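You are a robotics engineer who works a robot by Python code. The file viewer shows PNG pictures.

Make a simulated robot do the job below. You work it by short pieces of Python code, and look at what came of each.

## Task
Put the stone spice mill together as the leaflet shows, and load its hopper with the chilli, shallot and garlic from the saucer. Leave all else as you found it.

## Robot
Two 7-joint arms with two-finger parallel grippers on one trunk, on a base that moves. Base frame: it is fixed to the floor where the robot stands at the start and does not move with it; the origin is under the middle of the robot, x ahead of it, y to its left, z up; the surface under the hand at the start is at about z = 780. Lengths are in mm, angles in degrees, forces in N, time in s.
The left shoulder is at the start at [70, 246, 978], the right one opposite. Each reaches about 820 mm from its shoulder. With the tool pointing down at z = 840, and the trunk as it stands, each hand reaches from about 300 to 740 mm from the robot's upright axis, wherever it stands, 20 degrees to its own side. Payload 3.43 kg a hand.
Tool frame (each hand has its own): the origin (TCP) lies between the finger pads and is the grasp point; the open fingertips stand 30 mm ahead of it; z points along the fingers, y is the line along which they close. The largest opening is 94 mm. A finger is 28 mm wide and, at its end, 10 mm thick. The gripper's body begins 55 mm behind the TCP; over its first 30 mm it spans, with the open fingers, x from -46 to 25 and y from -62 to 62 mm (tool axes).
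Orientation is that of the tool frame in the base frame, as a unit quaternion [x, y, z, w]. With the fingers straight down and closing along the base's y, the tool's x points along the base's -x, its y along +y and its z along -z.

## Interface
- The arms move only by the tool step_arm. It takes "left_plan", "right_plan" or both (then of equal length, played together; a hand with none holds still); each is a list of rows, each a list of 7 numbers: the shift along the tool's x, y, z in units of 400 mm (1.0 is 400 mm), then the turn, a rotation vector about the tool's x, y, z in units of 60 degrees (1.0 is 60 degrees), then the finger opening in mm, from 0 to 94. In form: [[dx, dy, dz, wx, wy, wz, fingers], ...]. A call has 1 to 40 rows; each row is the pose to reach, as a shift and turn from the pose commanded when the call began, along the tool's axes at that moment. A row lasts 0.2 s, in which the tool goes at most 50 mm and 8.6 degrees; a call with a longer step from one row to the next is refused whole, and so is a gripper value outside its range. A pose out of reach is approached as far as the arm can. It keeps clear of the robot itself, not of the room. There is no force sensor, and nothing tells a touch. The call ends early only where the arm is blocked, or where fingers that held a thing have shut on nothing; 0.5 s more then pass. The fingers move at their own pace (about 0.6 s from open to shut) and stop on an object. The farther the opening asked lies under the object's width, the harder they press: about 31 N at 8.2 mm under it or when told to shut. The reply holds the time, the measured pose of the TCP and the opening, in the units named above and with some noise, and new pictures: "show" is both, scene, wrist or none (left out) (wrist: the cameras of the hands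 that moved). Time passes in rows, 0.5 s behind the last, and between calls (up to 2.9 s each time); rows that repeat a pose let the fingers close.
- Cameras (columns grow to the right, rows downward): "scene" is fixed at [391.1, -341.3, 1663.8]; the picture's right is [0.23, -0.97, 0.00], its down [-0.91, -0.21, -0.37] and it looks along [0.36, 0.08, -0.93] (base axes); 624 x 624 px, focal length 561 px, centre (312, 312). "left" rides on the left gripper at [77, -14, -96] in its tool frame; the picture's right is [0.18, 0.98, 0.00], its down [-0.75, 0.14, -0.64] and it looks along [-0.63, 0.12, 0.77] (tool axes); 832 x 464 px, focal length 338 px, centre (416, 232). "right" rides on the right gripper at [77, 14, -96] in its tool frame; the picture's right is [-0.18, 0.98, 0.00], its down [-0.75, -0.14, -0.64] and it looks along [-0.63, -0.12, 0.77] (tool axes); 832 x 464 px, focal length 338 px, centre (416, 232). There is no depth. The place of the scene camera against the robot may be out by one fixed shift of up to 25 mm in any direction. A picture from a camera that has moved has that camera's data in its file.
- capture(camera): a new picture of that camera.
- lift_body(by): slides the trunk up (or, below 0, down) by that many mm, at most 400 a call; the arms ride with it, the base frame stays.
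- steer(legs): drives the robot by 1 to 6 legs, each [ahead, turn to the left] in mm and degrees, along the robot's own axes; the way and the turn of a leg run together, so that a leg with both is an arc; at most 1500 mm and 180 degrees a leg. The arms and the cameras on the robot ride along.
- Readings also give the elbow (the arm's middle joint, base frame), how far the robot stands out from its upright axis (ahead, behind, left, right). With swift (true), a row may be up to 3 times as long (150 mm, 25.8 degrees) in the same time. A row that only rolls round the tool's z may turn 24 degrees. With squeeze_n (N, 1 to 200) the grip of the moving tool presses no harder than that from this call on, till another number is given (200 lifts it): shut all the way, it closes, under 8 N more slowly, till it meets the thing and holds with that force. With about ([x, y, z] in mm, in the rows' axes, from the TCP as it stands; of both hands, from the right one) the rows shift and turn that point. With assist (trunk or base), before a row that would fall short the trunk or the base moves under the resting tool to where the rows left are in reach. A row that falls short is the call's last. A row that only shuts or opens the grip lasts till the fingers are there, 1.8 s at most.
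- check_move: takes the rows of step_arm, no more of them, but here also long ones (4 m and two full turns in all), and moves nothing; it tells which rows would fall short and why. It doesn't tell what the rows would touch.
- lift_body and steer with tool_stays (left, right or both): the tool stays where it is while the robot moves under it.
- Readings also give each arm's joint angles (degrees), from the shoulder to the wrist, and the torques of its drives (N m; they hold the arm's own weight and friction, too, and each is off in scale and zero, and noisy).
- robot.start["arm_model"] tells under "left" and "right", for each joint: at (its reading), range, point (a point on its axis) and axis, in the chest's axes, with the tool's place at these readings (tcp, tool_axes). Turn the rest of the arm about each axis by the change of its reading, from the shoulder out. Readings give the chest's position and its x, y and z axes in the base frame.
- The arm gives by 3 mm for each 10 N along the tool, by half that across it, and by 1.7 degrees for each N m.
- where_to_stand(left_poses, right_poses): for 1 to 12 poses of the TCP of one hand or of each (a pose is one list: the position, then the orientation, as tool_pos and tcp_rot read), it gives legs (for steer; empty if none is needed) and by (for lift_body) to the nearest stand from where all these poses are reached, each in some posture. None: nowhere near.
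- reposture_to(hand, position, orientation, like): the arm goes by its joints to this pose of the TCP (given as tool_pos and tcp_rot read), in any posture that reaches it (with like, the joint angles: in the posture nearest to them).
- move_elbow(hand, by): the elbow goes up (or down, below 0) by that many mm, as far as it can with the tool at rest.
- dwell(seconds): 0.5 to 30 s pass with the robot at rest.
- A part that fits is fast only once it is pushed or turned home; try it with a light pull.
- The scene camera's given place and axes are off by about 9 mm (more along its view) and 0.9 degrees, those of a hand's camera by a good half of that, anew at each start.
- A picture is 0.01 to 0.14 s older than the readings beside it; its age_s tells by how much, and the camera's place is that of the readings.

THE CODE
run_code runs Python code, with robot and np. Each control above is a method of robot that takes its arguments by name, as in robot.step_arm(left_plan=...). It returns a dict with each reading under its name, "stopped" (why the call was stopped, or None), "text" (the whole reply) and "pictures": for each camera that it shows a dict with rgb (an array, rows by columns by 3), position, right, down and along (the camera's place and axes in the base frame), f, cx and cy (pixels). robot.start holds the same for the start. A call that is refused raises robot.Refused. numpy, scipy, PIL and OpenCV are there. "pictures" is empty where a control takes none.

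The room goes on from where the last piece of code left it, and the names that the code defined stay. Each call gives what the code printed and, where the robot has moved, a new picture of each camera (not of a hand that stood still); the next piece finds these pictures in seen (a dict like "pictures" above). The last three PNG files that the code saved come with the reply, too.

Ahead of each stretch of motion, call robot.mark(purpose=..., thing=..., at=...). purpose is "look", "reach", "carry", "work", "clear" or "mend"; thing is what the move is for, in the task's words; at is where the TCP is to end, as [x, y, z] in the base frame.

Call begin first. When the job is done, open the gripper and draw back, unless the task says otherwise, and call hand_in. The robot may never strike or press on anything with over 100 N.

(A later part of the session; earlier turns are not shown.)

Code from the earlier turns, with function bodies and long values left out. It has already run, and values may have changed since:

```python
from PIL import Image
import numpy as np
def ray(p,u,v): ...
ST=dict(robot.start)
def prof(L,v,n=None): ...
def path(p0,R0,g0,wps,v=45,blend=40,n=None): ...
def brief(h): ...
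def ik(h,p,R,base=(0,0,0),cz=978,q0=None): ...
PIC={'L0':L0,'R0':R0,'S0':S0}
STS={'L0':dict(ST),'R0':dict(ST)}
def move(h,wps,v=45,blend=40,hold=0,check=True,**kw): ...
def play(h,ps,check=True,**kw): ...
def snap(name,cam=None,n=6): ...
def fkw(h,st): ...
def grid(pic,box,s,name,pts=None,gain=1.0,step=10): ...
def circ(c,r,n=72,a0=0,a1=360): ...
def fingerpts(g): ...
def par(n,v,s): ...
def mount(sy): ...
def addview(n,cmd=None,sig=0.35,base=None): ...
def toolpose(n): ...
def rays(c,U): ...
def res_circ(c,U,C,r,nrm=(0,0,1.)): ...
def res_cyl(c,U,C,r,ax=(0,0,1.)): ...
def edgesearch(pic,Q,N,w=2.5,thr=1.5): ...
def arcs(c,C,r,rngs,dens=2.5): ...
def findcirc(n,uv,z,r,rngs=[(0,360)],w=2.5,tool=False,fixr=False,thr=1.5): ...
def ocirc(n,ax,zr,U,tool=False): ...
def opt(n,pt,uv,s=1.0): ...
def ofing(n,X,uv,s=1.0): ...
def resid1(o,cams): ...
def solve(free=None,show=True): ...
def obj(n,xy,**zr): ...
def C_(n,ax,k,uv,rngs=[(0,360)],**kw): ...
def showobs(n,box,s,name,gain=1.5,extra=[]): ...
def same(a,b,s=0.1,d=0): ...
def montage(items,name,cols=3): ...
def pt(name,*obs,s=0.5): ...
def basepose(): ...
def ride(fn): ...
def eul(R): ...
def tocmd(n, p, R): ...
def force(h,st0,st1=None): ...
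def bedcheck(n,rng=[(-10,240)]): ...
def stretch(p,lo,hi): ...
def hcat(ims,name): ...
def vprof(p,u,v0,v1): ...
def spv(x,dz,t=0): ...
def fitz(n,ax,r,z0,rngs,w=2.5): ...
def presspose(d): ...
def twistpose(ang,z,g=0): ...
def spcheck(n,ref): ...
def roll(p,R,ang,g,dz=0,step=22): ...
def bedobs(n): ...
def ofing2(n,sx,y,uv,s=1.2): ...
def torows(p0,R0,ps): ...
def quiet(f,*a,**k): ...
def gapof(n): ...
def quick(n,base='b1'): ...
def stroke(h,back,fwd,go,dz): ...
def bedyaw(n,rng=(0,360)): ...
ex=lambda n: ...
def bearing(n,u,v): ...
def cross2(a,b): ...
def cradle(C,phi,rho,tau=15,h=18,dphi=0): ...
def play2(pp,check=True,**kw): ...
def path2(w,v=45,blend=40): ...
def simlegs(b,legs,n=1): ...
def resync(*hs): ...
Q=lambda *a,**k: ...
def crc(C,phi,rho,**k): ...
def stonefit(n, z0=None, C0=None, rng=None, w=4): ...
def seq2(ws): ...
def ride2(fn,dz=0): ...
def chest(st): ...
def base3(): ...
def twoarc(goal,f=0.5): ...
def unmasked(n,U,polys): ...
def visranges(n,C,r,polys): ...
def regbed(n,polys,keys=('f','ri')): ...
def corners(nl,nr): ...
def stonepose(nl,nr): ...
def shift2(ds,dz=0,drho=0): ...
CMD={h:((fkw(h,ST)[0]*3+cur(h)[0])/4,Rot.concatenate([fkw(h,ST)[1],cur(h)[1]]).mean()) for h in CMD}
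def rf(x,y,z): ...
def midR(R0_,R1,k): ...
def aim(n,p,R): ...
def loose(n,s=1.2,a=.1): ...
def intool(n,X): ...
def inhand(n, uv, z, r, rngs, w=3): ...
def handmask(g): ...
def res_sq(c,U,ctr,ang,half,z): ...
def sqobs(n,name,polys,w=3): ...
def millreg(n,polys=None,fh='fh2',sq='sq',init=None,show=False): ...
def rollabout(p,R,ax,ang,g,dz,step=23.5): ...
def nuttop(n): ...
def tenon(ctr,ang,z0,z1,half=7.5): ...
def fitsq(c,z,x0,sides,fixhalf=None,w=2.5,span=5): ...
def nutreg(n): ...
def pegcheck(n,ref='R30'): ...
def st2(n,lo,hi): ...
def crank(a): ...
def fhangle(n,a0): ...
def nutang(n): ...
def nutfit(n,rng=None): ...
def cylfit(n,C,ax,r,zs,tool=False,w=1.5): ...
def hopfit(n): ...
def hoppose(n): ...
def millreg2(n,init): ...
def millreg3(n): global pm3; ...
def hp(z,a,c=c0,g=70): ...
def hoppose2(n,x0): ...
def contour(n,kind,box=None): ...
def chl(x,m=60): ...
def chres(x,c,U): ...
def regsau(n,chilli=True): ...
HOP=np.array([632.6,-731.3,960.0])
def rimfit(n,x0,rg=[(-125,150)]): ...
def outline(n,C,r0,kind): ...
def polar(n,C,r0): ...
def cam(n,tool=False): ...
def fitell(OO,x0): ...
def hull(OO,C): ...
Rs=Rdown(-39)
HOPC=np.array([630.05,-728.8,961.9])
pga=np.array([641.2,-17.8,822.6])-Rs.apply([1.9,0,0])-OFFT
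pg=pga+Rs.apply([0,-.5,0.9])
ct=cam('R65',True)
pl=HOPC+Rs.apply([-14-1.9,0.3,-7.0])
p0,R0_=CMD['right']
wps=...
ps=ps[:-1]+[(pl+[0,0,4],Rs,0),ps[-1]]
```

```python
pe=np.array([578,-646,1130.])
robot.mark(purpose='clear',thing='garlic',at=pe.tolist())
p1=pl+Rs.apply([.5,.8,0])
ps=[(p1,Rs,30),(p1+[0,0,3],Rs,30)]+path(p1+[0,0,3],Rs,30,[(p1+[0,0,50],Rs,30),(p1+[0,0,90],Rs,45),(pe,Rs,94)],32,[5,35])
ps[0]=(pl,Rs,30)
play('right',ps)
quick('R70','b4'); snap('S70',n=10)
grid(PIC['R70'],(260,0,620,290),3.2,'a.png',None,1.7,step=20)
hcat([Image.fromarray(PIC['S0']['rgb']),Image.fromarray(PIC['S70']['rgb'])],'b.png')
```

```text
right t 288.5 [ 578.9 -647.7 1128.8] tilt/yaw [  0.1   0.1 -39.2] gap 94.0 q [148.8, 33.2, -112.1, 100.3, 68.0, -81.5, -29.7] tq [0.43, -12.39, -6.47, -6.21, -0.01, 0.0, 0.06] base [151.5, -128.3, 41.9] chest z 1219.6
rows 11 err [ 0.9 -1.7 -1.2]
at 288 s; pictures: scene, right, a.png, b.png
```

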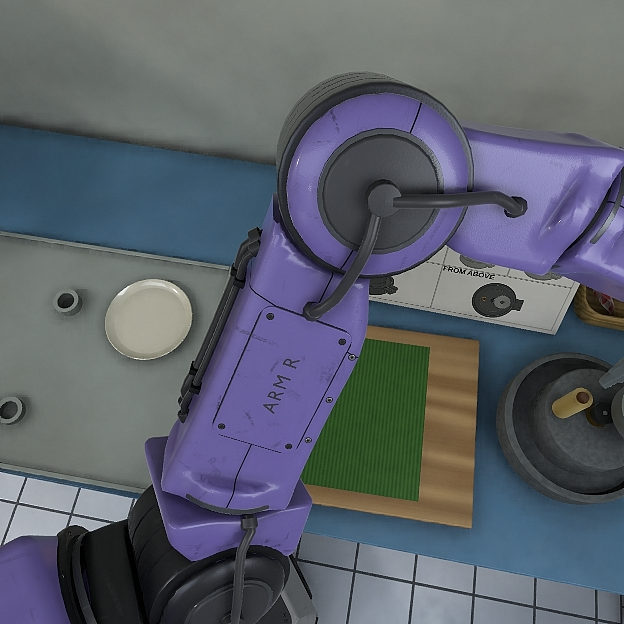

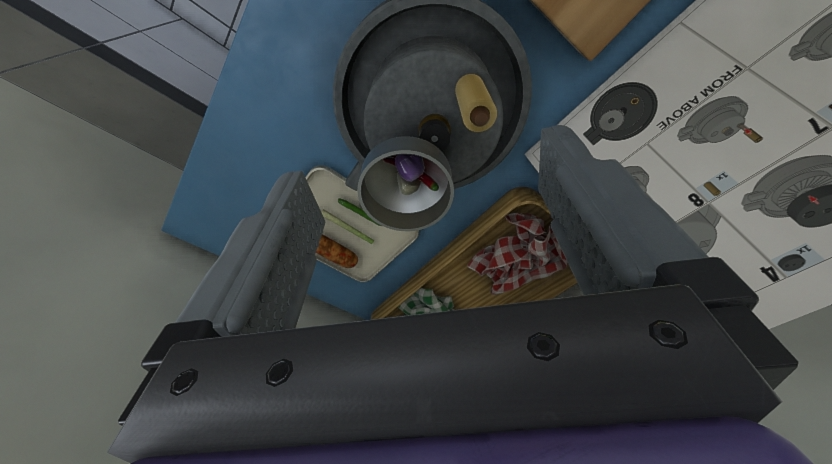

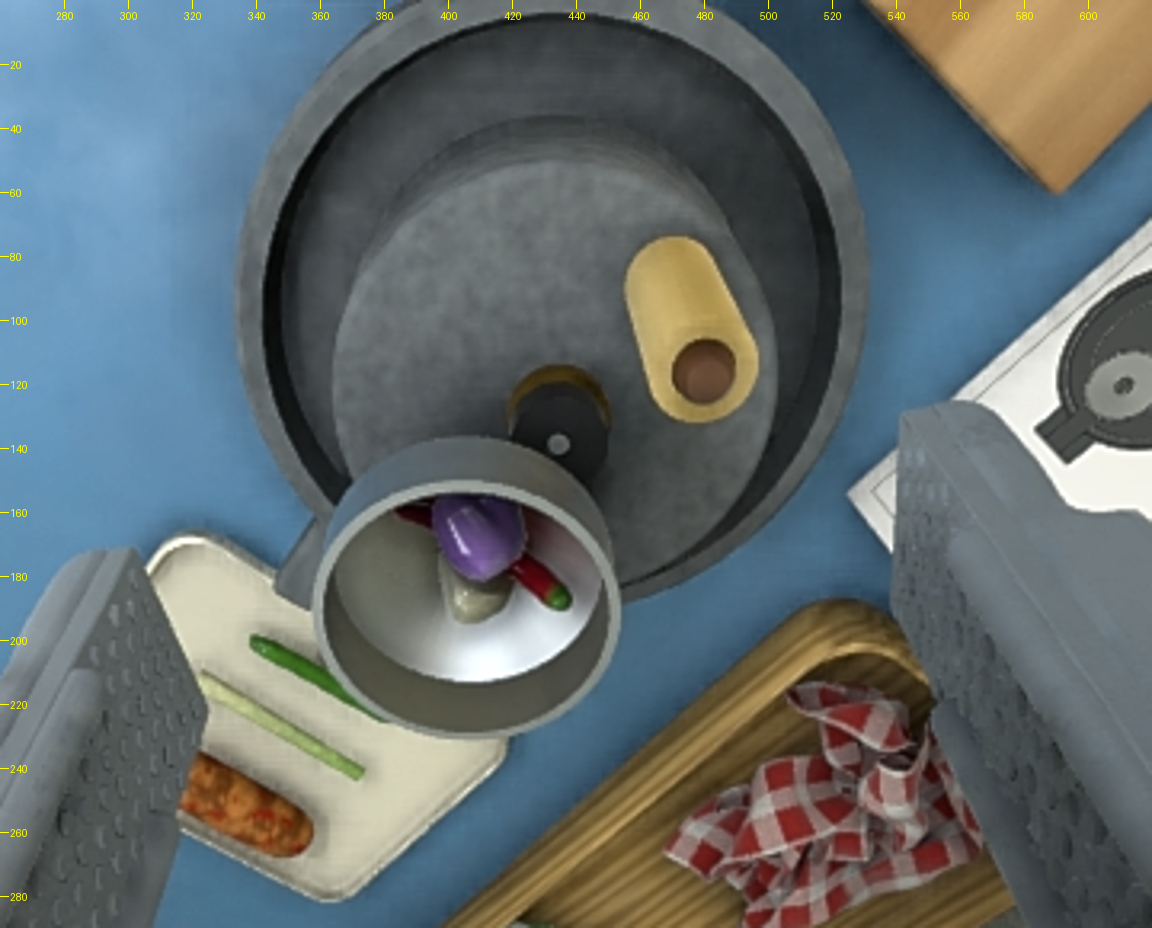

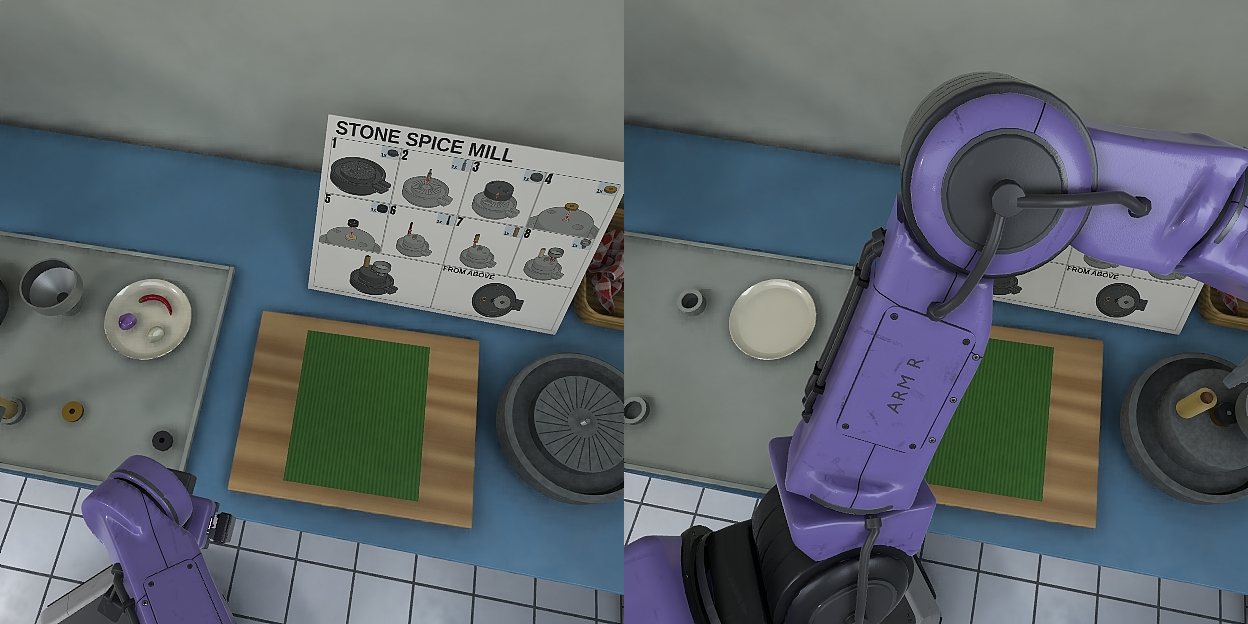

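```python
xr=rimfit('R70',intool('R70',HOP),[(0,360)]); a,Rr=toolpose('R70'); print('rim world',a+Rr.apply(xr),'expected',HOP)
snap('L70',n=4); Image.fromarray(PIC['L70']['rgb']).save('a.png'); print(ST['left_finger_gap'],ST['right_finger_gap'])
```

```text
R70 rim in tool [-93.6 -30.3 168.3] 127 0.08
rim world [ 631.8 -728.3  959.7] expected [ 632.6 -731.3  960. ]
L70 cam [ 100.   319.2 1156.5] in tool [ 76.8 -13.6 -97. ]
93.8 94.0
at 288 s; pictures: a.png
```

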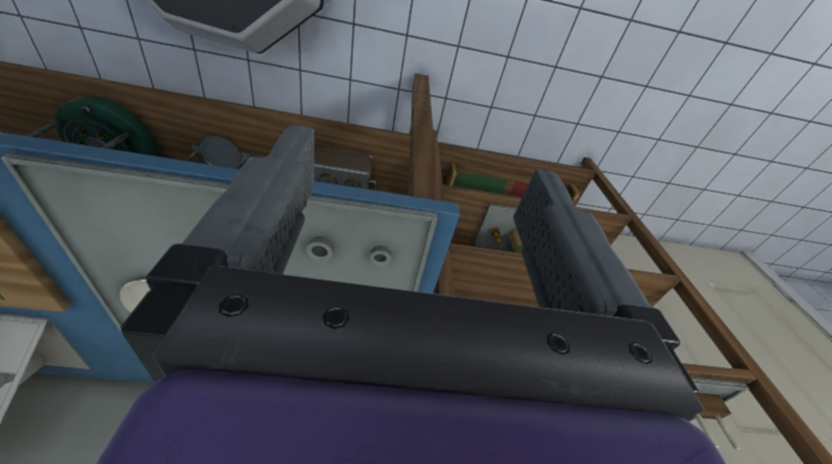

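Request:
hand_in()

```text
Handed in.
```

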